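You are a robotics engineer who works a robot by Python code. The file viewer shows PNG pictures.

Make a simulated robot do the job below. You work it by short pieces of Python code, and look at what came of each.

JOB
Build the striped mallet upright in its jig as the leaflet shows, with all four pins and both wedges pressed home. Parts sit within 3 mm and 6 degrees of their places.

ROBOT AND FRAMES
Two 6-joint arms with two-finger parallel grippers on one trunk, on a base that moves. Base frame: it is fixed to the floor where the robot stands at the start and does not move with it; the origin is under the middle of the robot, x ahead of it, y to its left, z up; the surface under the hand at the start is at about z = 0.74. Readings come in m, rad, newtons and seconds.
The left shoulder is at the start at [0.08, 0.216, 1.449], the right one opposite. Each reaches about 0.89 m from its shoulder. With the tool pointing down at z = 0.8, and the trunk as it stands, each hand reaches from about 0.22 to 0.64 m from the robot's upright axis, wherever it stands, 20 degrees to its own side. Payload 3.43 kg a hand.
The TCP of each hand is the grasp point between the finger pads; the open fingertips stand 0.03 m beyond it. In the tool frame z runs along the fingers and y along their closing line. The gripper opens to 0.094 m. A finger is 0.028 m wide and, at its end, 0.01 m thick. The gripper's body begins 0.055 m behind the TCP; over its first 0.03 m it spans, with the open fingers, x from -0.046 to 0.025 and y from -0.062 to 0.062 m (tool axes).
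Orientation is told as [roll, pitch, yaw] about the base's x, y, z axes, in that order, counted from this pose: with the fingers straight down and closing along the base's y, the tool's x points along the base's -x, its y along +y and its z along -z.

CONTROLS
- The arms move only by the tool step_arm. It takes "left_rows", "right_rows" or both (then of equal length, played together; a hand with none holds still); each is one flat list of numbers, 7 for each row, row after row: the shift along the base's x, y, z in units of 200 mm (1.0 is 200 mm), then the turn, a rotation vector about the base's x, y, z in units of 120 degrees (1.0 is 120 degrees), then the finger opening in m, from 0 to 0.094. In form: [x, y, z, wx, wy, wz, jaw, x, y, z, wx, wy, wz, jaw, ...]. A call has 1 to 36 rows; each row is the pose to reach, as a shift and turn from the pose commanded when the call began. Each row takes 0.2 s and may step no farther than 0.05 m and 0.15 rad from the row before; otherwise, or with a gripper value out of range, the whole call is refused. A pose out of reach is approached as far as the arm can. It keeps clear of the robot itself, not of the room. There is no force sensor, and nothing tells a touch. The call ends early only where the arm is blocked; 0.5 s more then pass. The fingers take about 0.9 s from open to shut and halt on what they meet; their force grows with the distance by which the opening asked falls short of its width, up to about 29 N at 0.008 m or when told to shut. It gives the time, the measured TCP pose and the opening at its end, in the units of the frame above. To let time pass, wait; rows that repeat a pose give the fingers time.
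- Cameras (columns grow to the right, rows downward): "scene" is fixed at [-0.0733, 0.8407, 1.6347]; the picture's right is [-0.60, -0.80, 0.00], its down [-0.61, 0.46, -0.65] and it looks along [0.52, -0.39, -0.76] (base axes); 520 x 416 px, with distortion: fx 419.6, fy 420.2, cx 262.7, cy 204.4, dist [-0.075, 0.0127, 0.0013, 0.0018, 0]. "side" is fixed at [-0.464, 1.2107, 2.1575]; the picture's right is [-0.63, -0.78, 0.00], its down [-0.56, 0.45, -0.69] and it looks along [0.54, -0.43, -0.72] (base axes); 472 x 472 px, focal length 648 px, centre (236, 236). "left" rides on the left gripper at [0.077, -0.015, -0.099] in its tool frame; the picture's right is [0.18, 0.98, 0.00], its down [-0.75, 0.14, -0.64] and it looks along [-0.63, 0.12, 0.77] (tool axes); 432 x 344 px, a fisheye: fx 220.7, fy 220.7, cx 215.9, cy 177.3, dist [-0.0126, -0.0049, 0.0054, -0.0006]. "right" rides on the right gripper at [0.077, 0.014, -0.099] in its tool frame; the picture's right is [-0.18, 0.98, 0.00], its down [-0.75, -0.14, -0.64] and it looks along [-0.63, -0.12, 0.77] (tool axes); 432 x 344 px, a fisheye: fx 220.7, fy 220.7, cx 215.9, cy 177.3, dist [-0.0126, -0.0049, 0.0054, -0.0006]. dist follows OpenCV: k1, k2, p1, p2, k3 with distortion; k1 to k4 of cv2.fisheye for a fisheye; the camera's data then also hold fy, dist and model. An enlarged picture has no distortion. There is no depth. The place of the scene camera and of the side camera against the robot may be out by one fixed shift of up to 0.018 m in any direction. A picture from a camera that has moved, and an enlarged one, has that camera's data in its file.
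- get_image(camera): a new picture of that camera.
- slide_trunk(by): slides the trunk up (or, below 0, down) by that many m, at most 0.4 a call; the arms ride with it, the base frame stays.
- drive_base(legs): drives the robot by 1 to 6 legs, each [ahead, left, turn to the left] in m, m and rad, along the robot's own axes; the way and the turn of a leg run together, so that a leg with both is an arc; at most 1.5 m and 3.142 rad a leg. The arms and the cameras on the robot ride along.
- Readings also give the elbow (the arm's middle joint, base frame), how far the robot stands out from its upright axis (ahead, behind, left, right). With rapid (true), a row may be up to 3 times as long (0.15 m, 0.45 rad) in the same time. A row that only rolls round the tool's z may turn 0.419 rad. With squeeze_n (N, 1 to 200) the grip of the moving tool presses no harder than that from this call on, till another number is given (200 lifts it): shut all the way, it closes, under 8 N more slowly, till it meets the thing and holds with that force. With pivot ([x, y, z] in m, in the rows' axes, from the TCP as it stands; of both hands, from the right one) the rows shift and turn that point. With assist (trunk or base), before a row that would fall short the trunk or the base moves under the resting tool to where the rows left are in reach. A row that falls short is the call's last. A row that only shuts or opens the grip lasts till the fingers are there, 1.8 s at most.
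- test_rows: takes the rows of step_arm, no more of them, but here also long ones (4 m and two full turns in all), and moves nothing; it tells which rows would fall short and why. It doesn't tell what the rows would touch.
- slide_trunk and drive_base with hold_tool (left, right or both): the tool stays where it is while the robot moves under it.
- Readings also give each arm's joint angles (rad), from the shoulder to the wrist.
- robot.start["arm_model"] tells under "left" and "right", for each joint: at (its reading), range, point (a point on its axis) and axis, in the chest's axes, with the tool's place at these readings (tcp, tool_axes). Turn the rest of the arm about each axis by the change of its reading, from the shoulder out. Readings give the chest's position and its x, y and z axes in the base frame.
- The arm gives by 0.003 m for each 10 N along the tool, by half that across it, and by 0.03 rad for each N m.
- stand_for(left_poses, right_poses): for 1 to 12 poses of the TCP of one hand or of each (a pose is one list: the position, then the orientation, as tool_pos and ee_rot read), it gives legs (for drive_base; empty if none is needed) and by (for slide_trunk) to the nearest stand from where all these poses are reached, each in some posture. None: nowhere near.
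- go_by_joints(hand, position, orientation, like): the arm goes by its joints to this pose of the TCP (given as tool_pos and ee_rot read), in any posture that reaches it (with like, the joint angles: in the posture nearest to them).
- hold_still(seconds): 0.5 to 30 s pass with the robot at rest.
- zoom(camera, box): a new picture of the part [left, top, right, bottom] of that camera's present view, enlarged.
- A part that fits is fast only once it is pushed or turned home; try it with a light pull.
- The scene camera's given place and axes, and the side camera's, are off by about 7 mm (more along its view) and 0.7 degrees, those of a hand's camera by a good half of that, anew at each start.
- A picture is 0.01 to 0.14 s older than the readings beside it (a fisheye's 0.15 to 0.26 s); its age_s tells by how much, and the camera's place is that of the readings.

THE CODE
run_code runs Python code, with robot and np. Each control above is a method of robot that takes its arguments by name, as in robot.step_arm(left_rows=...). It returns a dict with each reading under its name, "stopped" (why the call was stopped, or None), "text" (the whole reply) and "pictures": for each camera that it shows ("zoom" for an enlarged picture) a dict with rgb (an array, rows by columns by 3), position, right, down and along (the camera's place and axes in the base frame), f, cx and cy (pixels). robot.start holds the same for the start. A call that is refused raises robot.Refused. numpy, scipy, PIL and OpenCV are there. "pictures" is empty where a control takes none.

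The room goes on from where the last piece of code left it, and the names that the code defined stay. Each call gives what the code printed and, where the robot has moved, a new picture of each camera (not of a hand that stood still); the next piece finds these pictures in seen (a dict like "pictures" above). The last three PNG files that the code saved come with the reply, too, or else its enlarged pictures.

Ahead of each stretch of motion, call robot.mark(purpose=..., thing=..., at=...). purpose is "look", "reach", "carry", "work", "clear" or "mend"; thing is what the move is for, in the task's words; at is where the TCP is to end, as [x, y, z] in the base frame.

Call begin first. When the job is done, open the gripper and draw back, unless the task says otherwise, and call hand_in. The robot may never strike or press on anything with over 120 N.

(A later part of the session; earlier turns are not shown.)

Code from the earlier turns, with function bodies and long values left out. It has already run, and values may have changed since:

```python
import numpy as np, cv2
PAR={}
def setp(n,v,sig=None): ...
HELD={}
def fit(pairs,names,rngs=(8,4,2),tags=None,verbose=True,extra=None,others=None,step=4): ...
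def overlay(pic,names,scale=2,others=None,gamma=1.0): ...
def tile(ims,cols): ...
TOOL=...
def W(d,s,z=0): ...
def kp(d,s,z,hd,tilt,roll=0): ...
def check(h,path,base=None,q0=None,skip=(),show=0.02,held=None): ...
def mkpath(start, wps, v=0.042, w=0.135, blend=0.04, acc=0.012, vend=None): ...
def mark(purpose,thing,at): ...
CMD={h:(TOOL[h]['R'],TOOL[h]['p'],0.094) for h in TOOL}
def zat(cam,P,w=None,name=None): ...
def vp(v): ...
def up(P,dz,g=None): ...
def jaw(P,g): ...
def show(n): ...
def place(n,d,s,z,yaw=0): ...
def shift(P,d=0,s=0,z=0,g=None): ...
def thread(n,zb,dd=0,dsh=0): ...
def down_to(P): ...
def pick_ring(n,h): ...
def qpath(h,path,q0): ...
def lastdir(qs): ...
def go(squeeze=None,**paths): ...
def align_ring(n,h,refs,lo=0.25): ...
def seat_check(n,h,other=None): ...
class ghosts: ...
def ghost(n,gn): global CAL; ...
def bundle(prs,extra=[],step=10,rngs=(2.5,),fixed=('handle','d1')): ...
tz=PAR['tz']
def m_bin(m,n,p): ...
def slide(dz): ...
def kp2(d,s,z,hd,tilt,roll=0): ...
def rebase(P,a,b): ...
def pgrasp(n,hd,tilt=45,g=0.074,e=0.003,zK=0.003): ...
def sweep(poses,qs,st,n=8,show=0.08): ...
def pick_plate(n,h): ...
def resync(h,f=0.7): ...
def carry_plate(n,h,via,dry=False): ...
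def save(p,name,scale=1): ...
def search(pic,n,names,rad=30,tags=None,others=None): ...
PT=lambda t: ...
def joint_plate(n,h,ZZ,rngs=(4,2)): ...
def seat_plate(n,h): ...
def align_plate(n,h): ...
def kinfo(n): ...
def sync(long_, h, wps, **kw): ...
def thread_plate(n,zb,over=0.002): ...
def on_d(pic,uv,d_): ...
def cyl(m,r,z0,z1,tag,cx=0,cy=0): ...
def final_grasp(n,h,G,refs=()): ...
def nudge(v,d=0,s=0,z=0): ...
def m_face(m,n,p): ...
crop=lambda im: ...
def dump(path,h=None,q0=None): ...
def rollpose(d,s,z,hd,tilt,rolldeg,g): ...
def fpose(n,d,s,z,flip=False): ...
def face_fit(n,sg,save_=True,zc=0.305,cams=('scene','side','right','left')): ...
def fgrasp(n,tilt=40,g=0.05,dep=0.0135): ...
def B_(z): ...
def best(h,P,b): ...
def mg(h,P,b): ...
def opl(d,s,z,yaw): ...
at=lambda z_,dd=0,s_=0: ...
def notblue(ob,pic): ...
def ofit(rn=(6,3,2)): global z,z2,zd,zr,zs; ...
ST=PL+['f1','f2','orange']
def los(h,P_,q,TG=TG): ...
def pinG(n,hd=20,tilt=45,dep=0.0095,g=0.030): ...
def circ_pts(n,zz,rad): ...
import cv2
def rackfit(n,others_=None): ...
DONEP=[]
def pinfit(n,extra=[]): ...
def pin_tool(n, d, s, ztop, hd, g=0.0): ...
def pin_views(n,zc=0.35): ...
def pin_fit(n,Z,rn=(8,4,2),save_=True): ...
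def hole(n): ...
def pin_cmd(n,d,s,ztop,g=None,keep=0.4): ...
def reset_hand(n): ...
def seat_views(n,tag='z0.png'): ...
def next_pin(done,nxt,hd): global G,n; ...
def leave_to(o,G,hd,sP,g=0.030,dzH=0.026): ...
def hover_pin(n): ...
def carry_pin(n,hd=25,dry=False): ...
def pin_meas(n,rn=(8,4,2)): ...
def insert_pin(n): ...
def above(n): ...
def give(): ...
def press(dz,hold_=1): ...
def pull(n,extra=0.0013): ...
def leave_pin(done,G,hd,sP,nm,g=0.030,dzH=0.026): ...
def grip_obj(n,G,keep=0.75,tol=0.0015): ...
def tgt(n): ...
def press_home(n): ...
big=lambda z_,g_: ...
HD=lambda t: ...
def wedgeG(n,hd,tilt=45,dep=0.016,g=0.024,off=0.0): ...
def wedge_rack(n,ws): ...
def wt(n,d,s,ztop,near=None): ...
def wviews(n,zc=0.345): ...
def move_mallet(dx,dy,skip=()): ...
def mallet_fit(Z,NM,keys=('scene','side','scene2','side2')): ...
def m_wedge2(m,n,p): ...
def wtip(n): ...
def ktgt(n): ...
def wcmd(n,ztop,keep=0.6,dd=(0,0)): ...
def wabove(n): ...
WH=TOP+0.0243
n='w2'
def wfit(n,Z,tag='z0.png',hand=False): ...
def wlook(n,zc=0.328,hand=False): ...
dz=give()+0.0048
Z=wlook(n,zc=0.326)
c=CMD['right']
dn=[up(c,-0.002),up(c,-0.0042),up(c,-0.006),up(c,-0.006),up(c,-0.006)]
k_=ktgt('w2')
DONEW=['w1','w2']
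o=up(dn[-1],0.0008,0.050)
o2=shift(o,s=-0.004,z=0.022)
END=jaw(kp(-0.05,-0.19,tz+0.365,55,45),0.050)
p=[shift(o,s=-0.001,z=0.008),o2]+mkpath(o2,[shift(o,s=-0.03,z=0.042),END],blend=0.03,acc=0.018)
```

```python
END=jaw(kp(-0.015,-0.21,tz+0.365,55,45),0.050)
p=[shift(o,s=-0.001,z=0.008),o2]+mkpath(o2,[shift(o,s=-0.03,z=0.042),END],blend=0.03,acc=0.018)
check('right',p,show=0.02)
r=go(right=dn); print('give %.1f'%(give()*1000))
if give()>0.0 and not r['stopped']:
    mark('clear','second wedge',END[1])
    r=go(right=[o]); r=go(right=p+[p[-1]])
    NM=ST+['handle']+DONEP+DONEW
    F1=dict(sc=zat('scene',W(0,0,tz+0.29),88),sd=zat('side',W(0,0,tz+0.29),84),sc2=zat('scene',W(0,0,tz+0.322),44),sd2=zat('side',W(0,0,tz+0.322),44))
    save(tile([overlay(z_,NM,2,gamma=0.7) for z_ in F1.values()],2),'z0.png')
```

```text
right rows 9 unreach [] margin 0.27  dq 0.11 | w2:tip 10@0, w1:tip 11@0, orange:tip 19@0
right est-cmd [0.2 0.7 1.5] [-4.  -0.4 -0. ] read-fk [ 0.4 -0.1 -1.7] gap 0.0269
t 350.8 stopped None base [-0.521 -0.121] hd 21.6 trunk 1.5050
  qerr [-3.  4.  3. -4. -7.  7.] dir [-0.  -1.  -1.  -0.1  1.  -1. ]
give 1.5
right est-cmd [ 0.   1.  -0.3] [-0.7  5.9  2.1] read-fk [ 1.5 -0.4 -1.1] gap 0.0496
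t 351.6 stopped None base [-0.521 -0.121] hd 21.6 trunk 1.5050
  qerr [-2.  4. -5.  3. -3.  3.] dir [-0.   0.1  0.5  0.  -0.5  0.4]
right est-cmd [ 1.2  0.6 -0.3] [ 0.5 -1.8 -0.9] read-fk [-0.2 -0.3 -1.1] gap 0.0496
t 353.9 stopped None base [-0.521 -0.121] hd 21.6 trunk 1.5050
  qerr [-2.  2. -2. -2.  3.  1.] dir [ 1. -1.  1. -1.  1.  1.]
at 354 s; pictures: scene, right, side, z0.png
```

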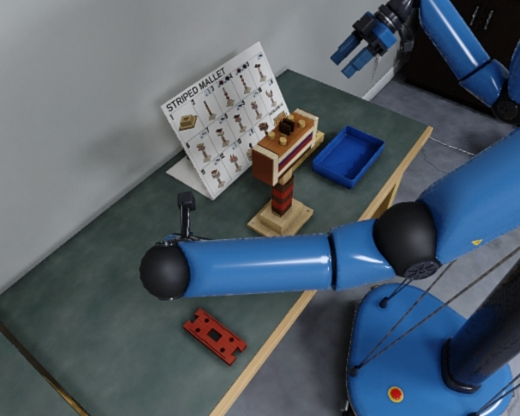

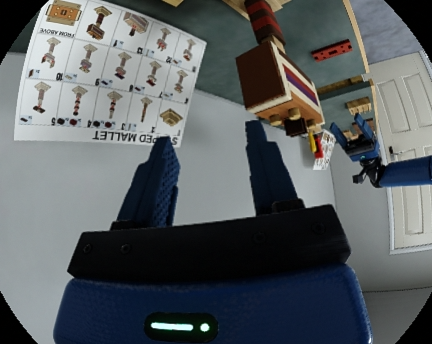

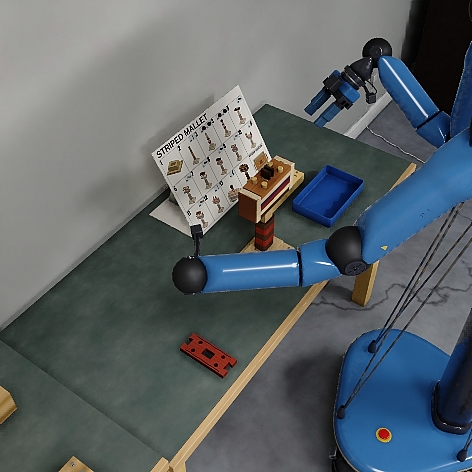

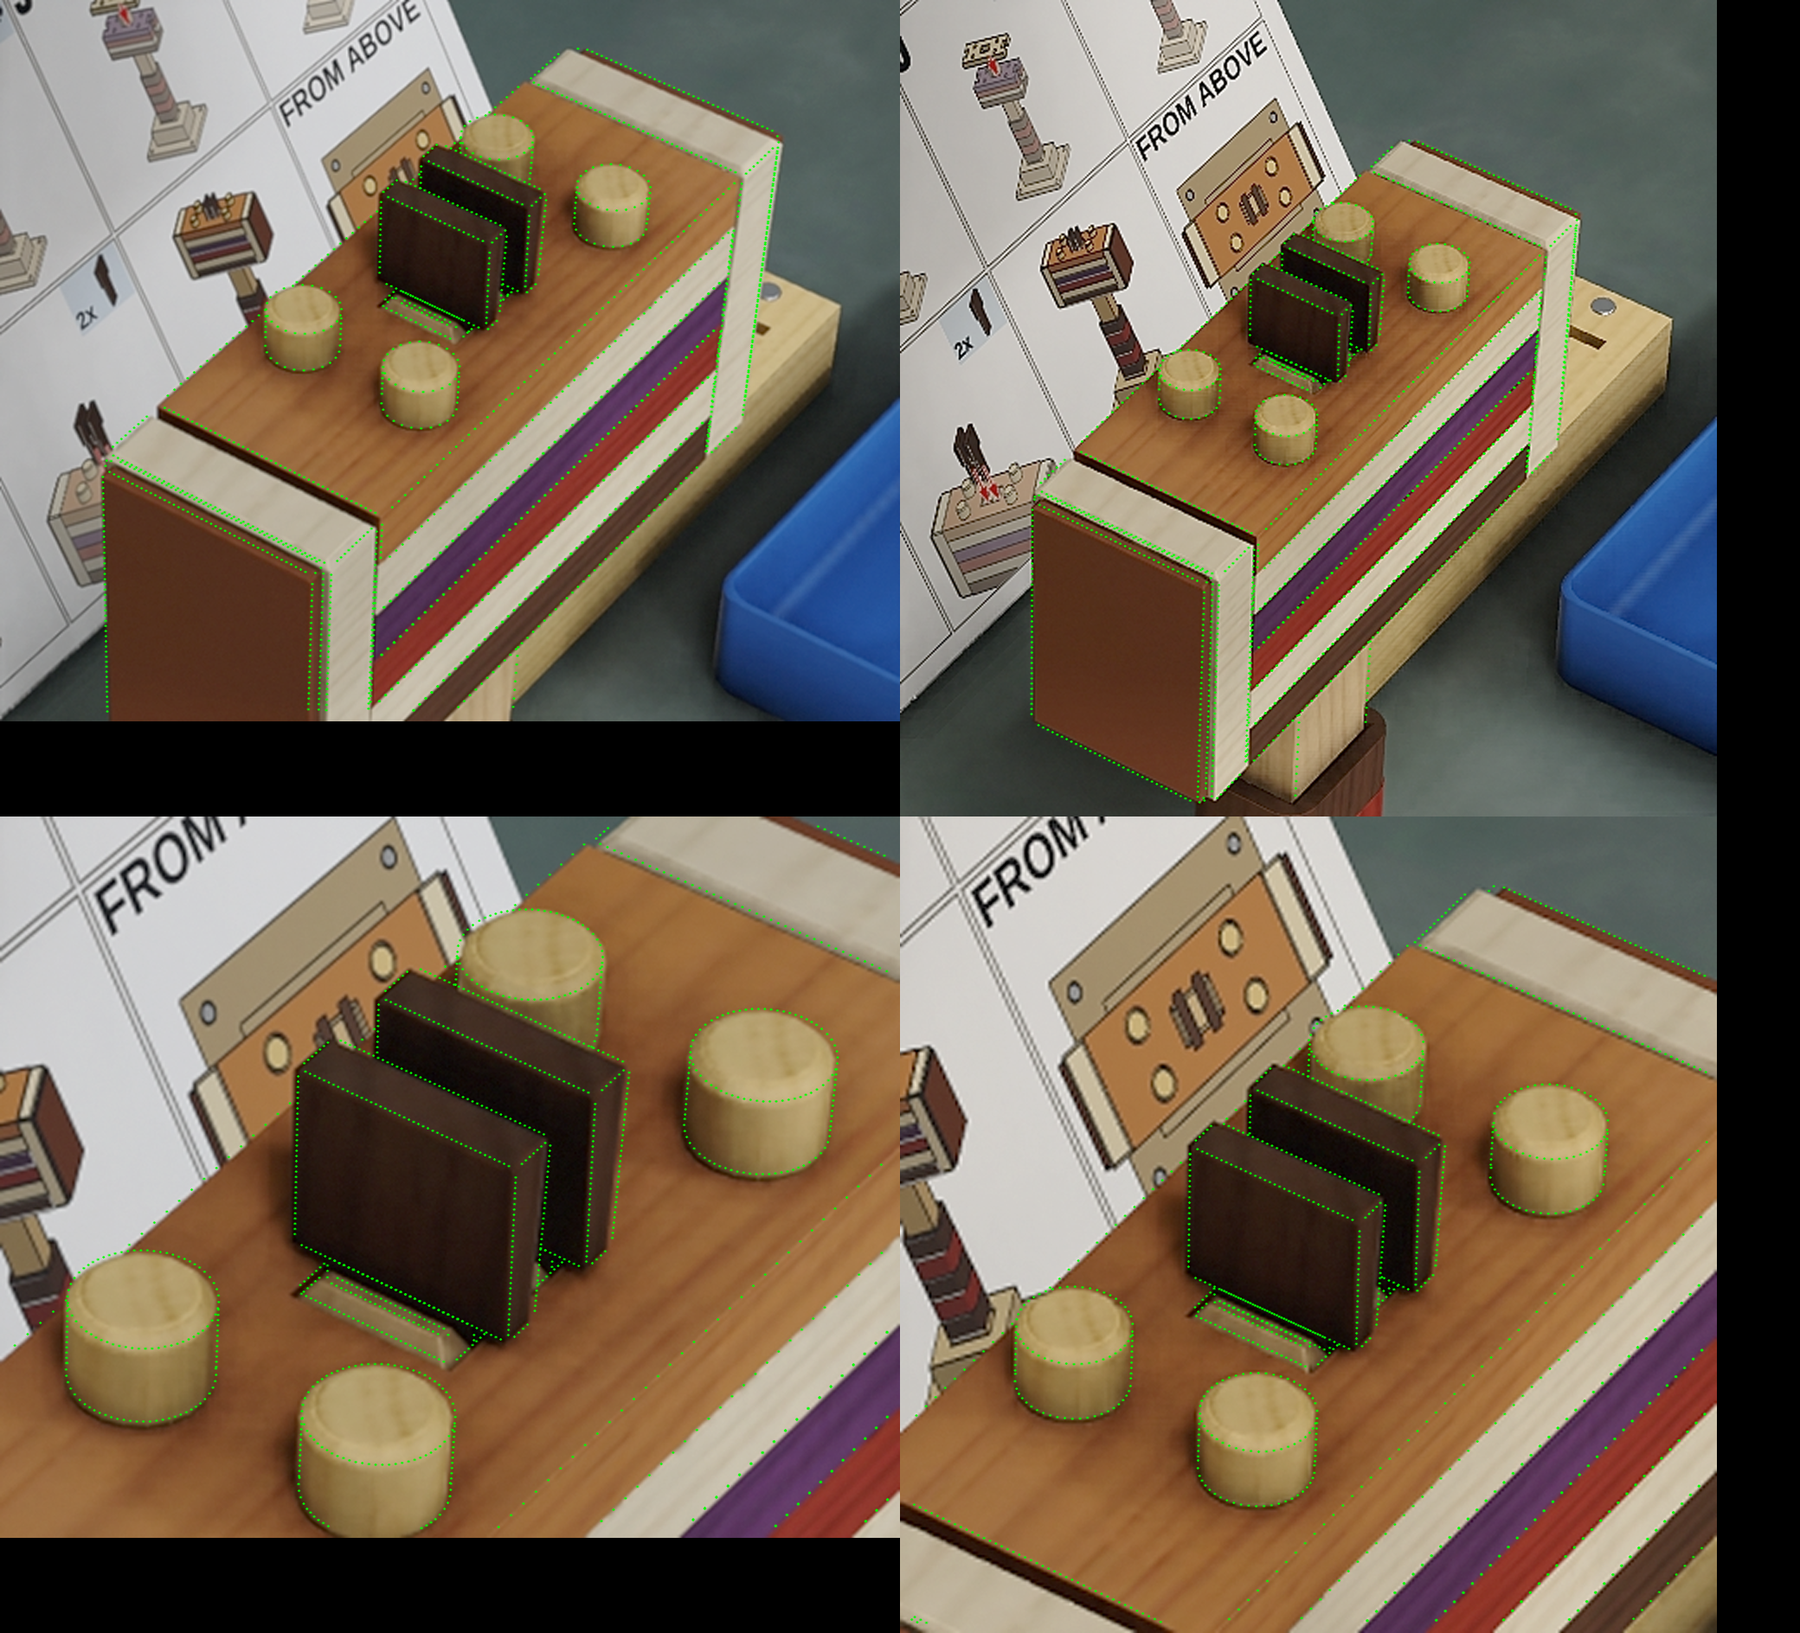

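```python
zr=zat('right',W(0,-0.02,tz+0.27),120); zl=robot.zoom(camera='right',box=[10,0,110,80])['pictures']['zoom']; zl2=robot.zoom(camera='right',box=[90,10,210,150])['pictures']['zoom']; zl3=robot.zoom(camera='right',box=[10,60,110,145])['pictures']['zoom']
rot=lambda im:np.ascontiguousarray(im[::-1,::-1])
save(tile([rot(big(zr,0.6)),rot(big(zl,0.8)),rot(big(zl2,0.8)),rot(big(zl3,0.8))],2),'z0.png')
F2=dict(a=zat('scene',W(0,0.075,tz+0.27),56),b=zat('side',W(0,0.075,tz+0.27),56),c=zat('scene',W(0,-0.075,tz+0.275),50),d=zat('side',W(0,-0.075,tz+0.275),50))
print([k for k in PAR if k.startswith(('f1.','f2.'))])
SAVE2=dict(PAR)
for f_,ks in (('f1','ab'),('f2','cd')):
    for a_ in ('rx','ry'): setp(f_+'.'+a_,PAR.get(f_+'.'+a_,0.0),0.03)
    prs_=[(F2[k],f_) for k in ks]+[(F1['sc'],f_),(F1['sd'],f_)]
    if f_=='f2':
        fit([(zr,x) for x in ['orange','w1','purple','red','dark','cream1','cream2']],vp(TOOL['right']['view']),rngs=(6,3,2),others=NM,verbose=False); prs_.append((zr,f_))
    fit(prs_,[f_+'.x',f_+'.y',f_+'.rx',f_+'.ry',f_+'.z'],rngs=(6,4,2),others=NM); show(f_)
save(tile([overlay(z_,NM,2,gamma=0.7) for z_ in (F2['a'],F2['b'],F2['c'],zr)],2),'z1.png')
```

```text
['f2.x', 'f2.y', 'f2.yaw', 'f1.x', 'f1.y', 'f1.yaw', 'f2.ht0', 'f2.hr0', 'f2.ht1', 'f2.hr1', 'f2.ht2', 'f2.hr2', 'f2.z', 'f2.rx', 'f2.ry', 'f1.ht0', 'f1.hr0', 'f1.ht1', 'f1.hr1', 'f1.ht2', 'f1.hr2', 'f1.z', 'f1.rx', 'f1.ry']
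f1.x=450.18(0.15) f1.y=410.47(0.13) f1.rx=-27.98(0.33) f1.ry=-15.62(0.48) f1.z=228.23(0.21)
scene/f1 537/538 med 0.41; side/f1 412/412 med 0.29; scene/f1 227/227 med 0.35; side/f1 261/261 med 0.28
f1 d,s,z(mm over table) [ -0.44  69.82 228.23] rot about u,-v,z (deg) [-0.42  1.79  0.  ]
f2.x=489.06(0.03) f2.y=276.03(0.05) f2.rx=15.26(0.80) f2.ry=-1.51(0.62) f2.z=226.94(0.03)
scene/f2 198/198 med 0.59; side/f2 225/225 med 0.44; scene/f2 122/122 med 0.28; side/f2 130/130 med 0.29; right/f2 320/320 med 0.44
f2 d,s,z(mm over table) [ -0.13 -70.13 226.94] rot about u,-v,z (deg) [-0.32 -0.82 -0.  ]
at 354 s; pictures: z0.png, z1.png
```

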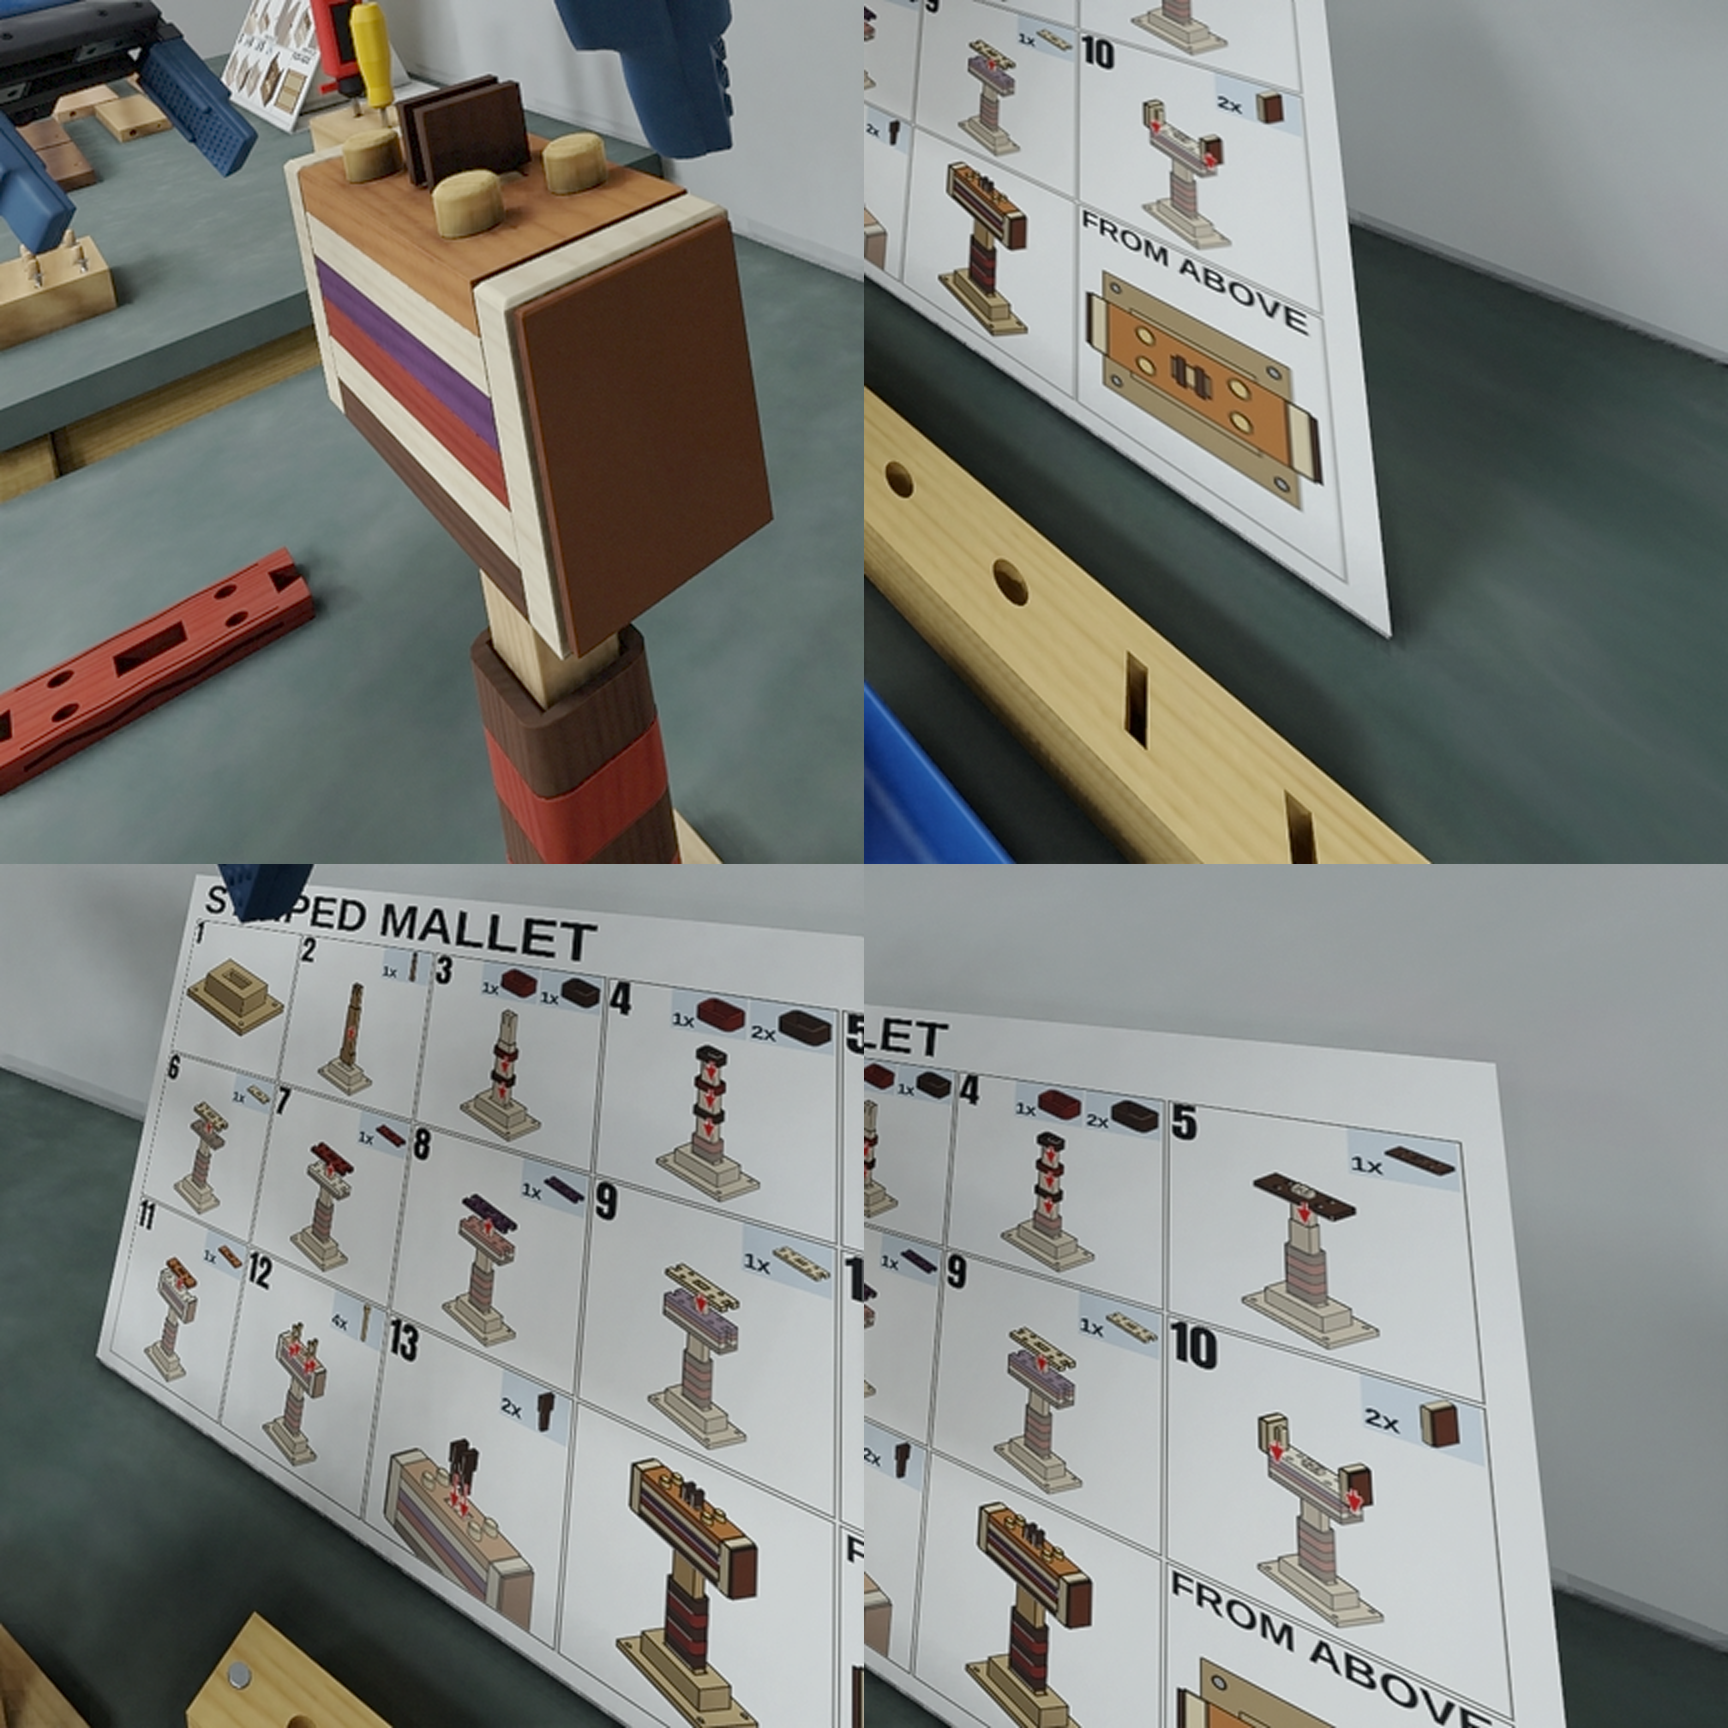

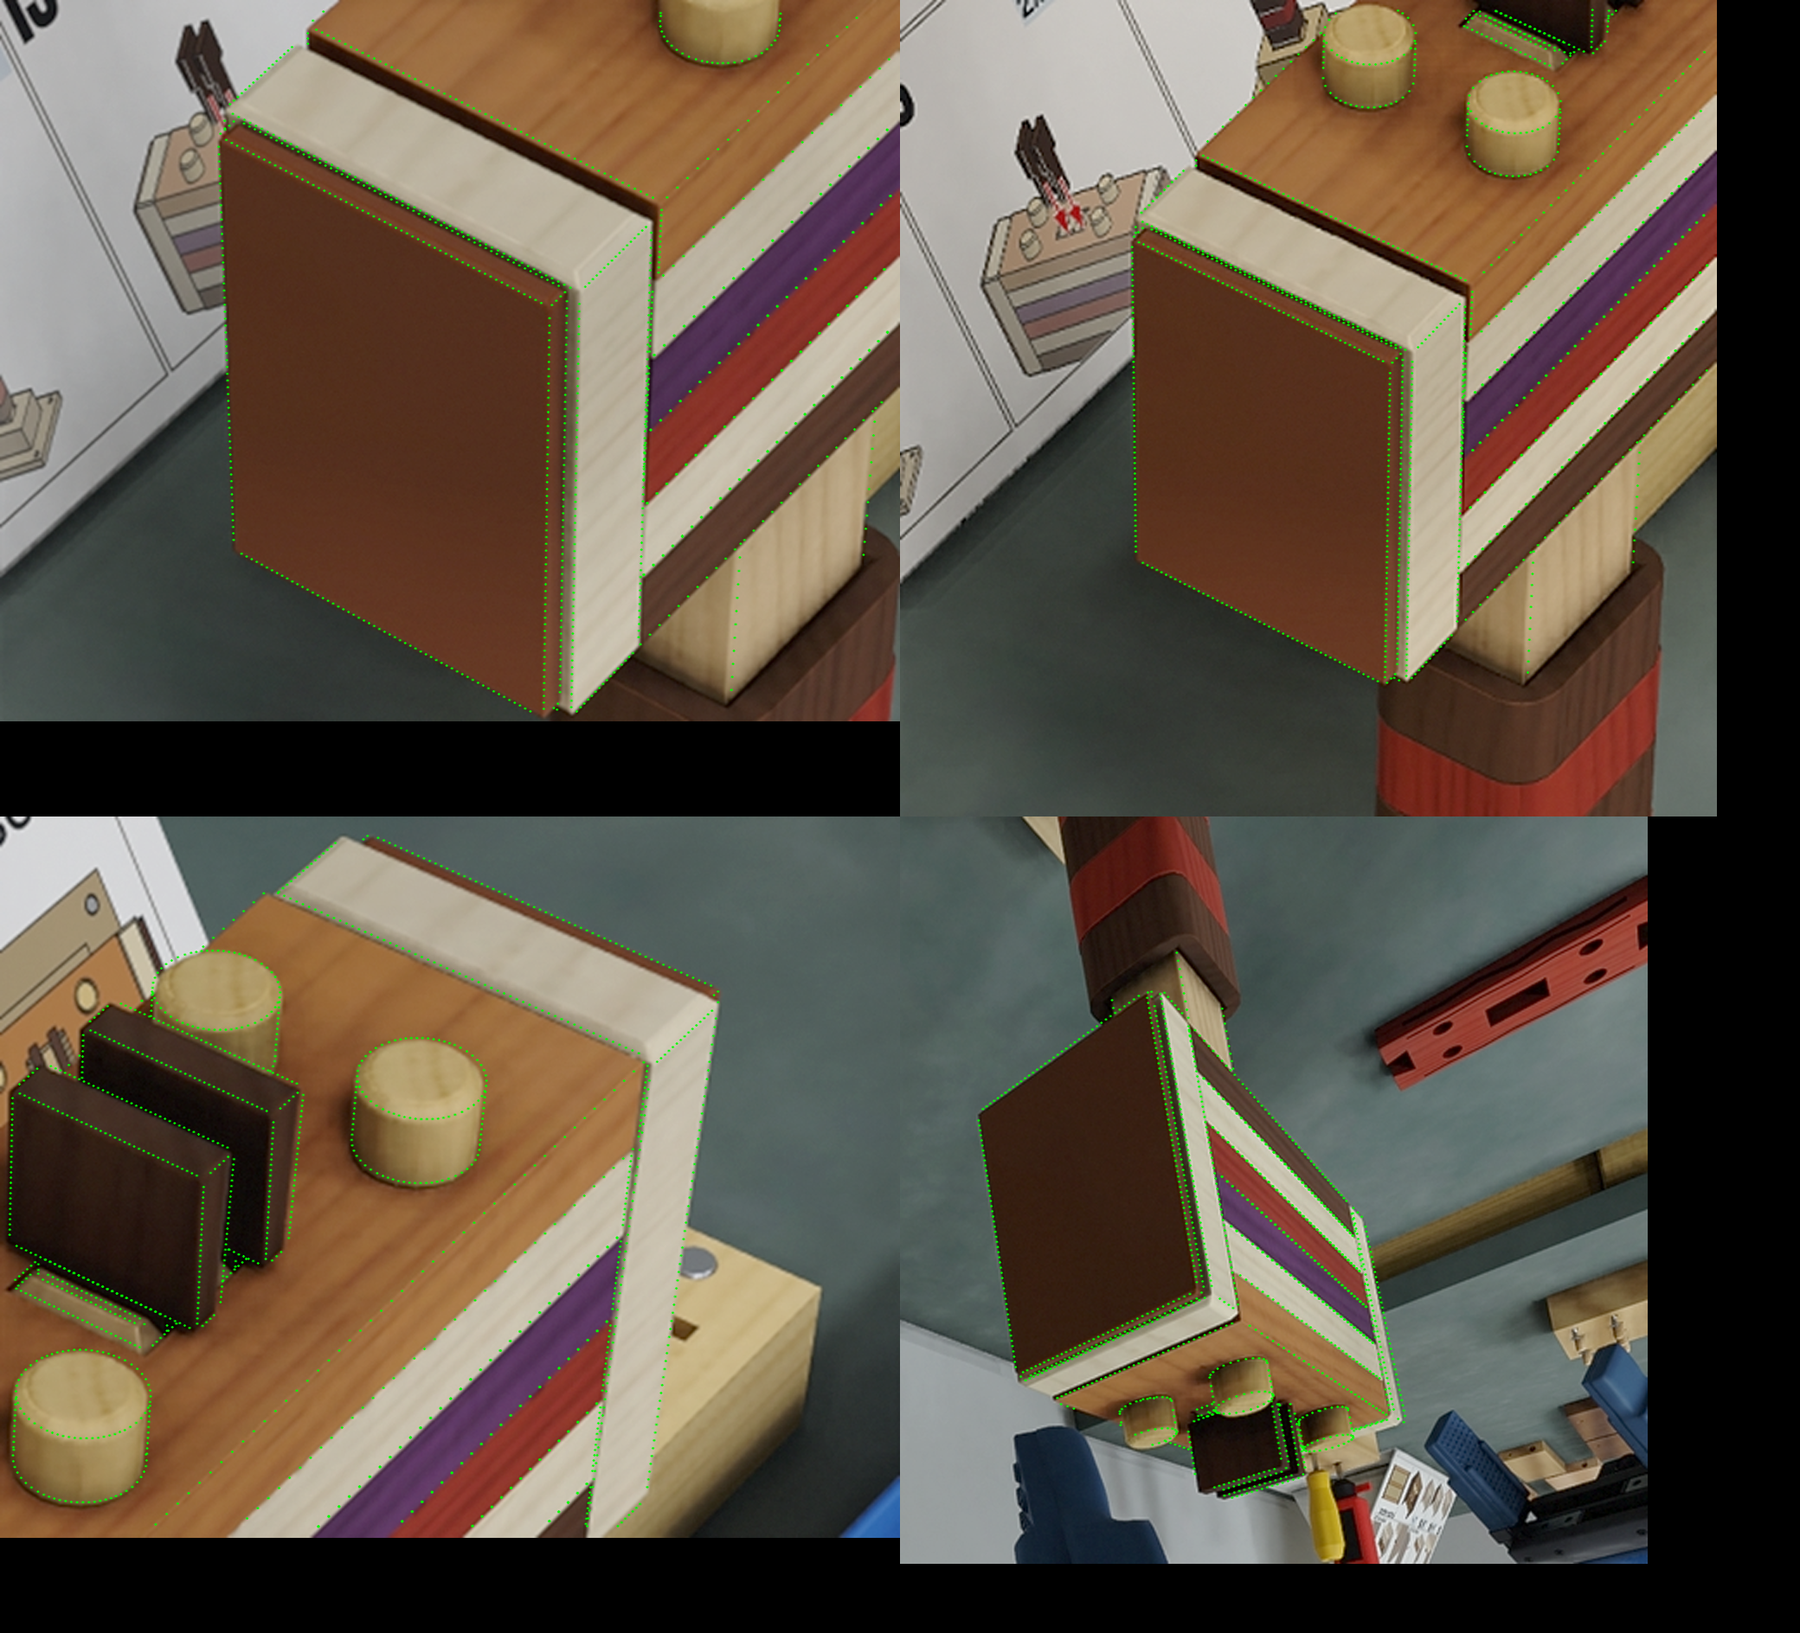

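```python
for k in DONEP+DONEW:
    s0=dict(PAR); fit([(F1[x],k) for x in F1],[k+'.z'],rngs=(4,2),others=NM,verbose=False); show(k)
fit([(F1[x],'orange') for x in F1],['orange.z'],rngs=(4,2),others=NM,verbose=False); show('orange')
a0=robot.start['pictures']['side']['rgb']; a1=robot.get_image(camera='side')['pictures']['side']['rgb']
b0=robot.start['pictures']['scene']['rgb']; b1=robot.get_image(camera='scene')['pictures']['scene']['rgb']
up2=lambda im:cv2.resize(im,None,fx=1.7,fy=1.7,interpolation=cv2.INTER_CUBIC)
save(tile([up2(a0),up2(a1),up2(b0),up2(b1)],2),'z0.png')
zj=zat('scene',W(0,0,tz+0.10),80); zj2=zat('left',W(0,0,tz+0.06),120)
save(tile([overlay(zj,['handle','jig'],2,gamma=0.7),big(zj2,0.7)],2),'z1.png')
```

```text
p1 d,s,z(mm over table) [ 15.07 -37.42 323.35] rot about u,-v,z (deg) [0. 0. 0.]
p2 d,s,z(mm over table) [ 14.92  35.93 323.06] rot about u,-v,z (deg) [0. 0. 0.]
p3 d,s,z(mm over table) [-15.58  36.14 323.23] rot about u,-v,z (deg) [0. 0. 0.]
p4 d,s,z(mm over table) [-15.23 -38.17 323.06] rot about u,-v,z (deg) [0. 0. 0.]
w1 d,s,z(mm over table) [ -0.28  -8.24 336.43] rot about u,-v,z (deg) [0. 0. 0.]
w2 d,s,z(mm over table) [ -0.39   6.91 336.64] rot about u,-v,z (deg) [0. 0. 0.]
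orange d,s,z(mm over table) [ -0.27  -0.84 297.18] rot about u,-v,z (deg) [0. 0. 0.]
at 354 s; pictures: z0.png, z1.png
```

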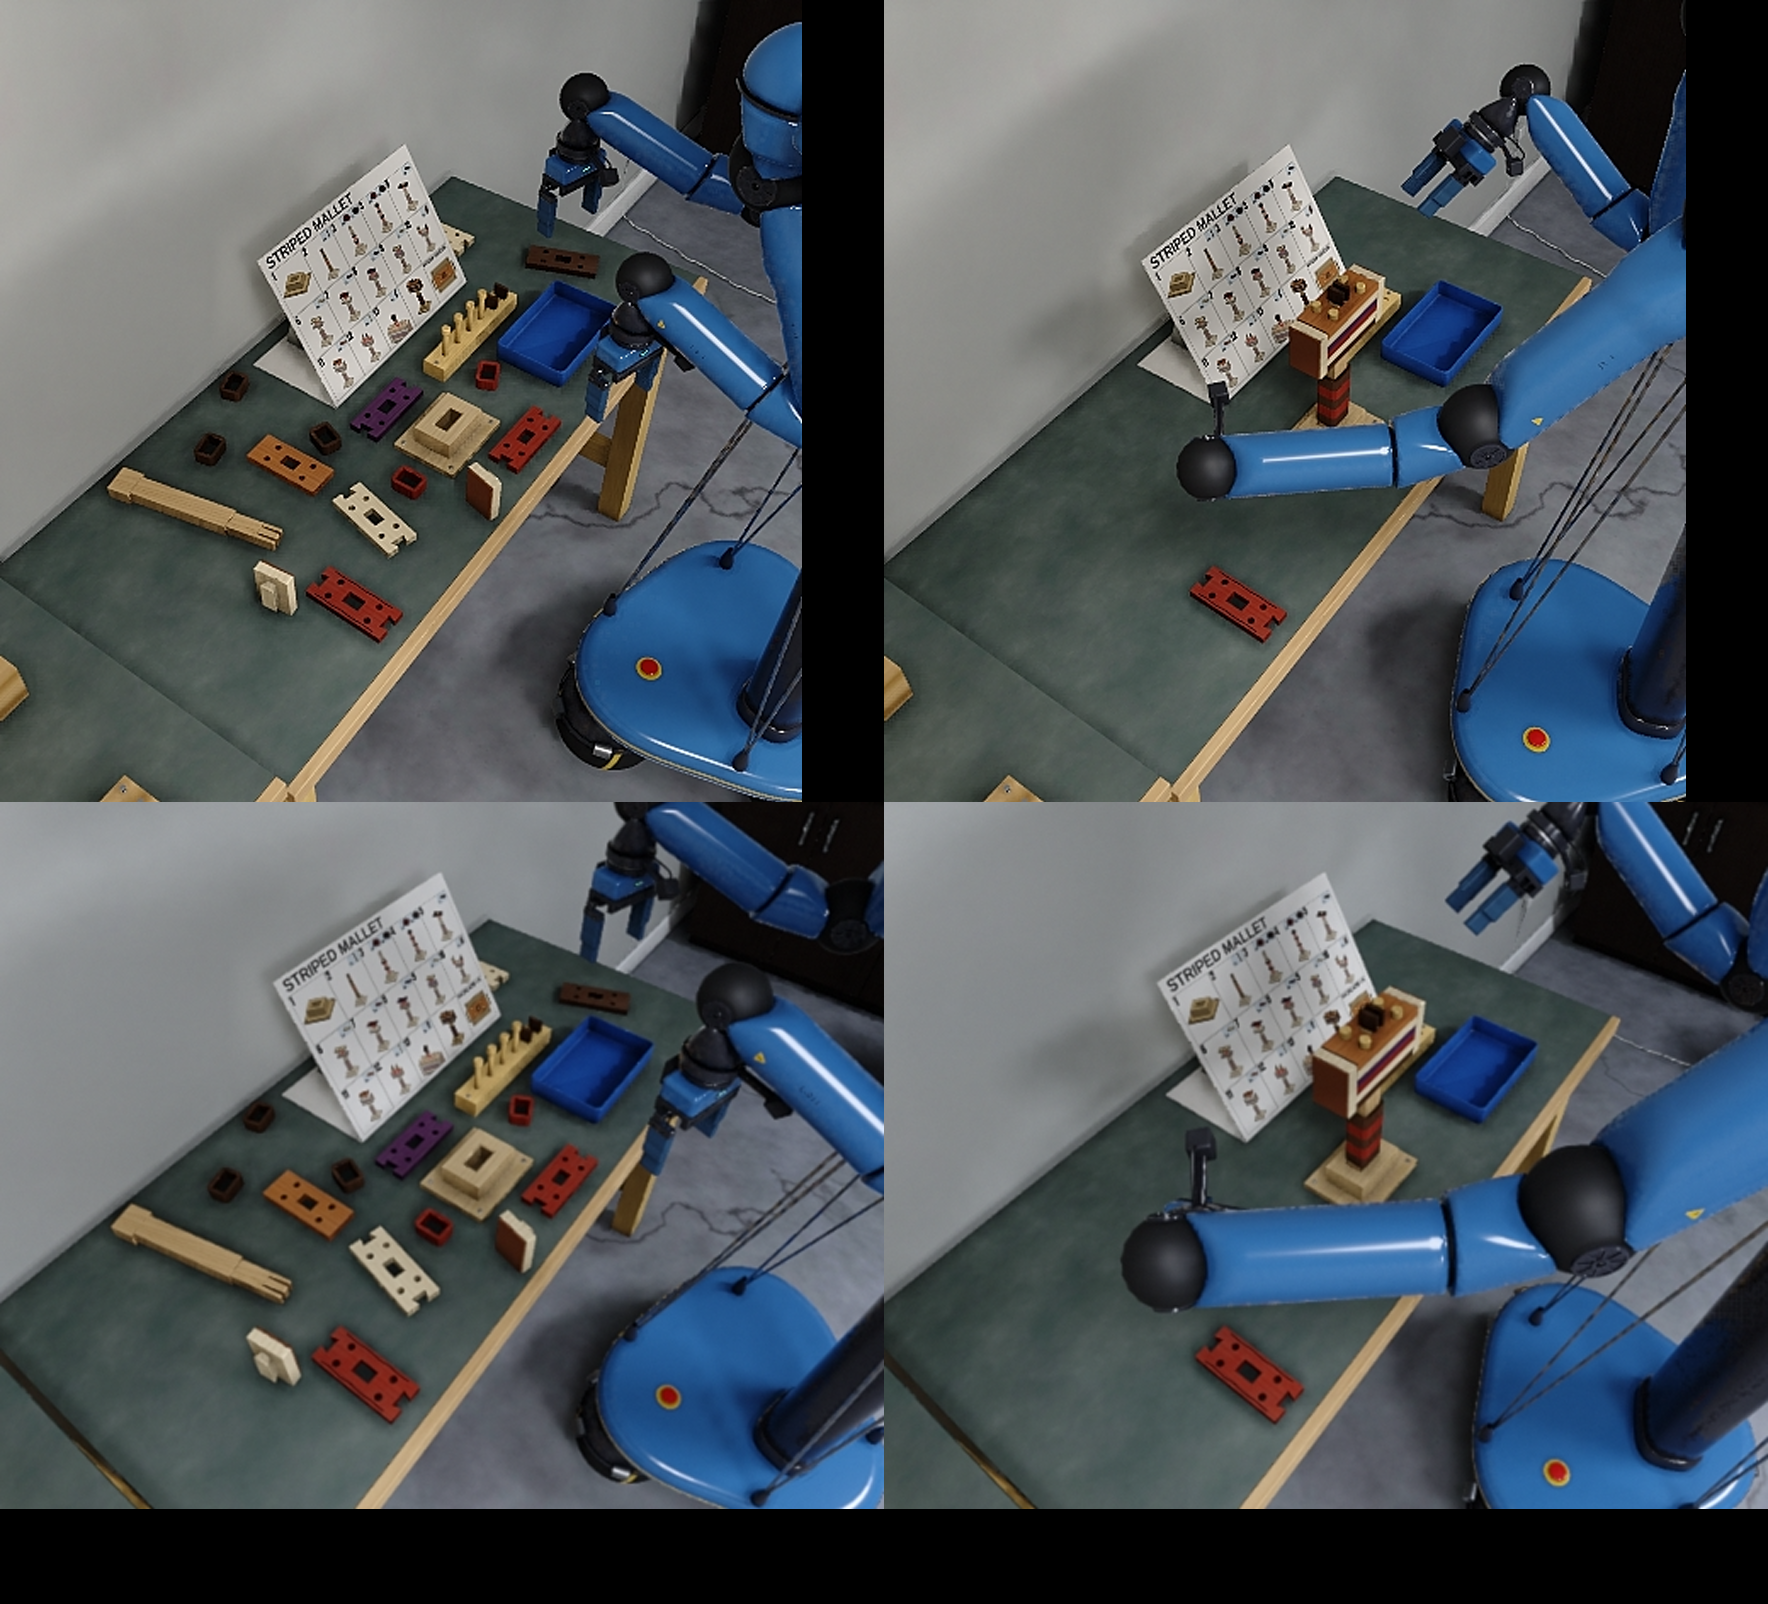

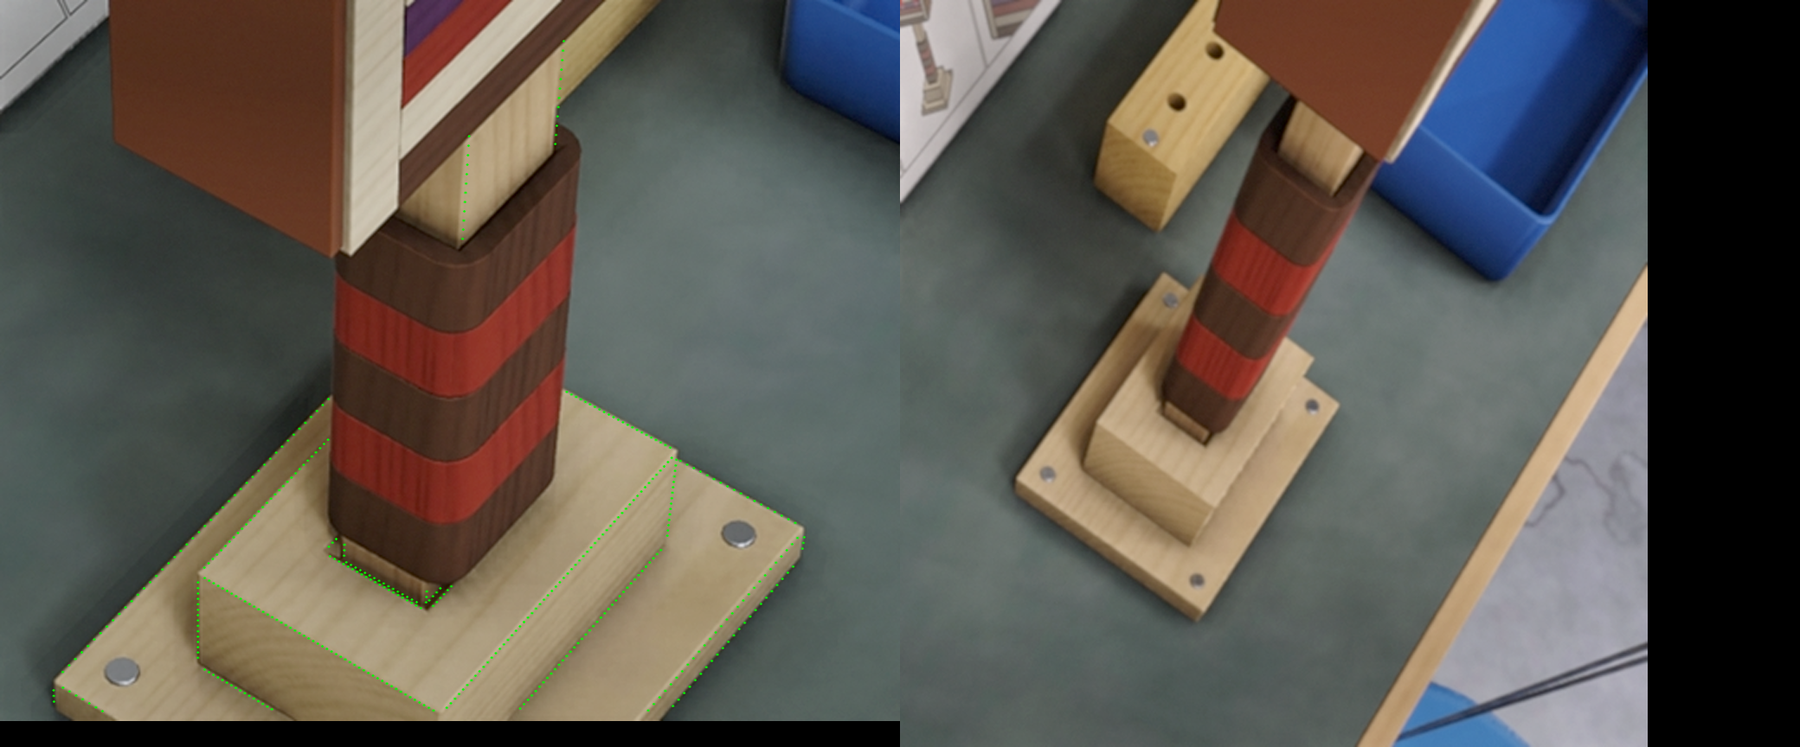

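Request:
hand_in()

```text
Handed in.
```

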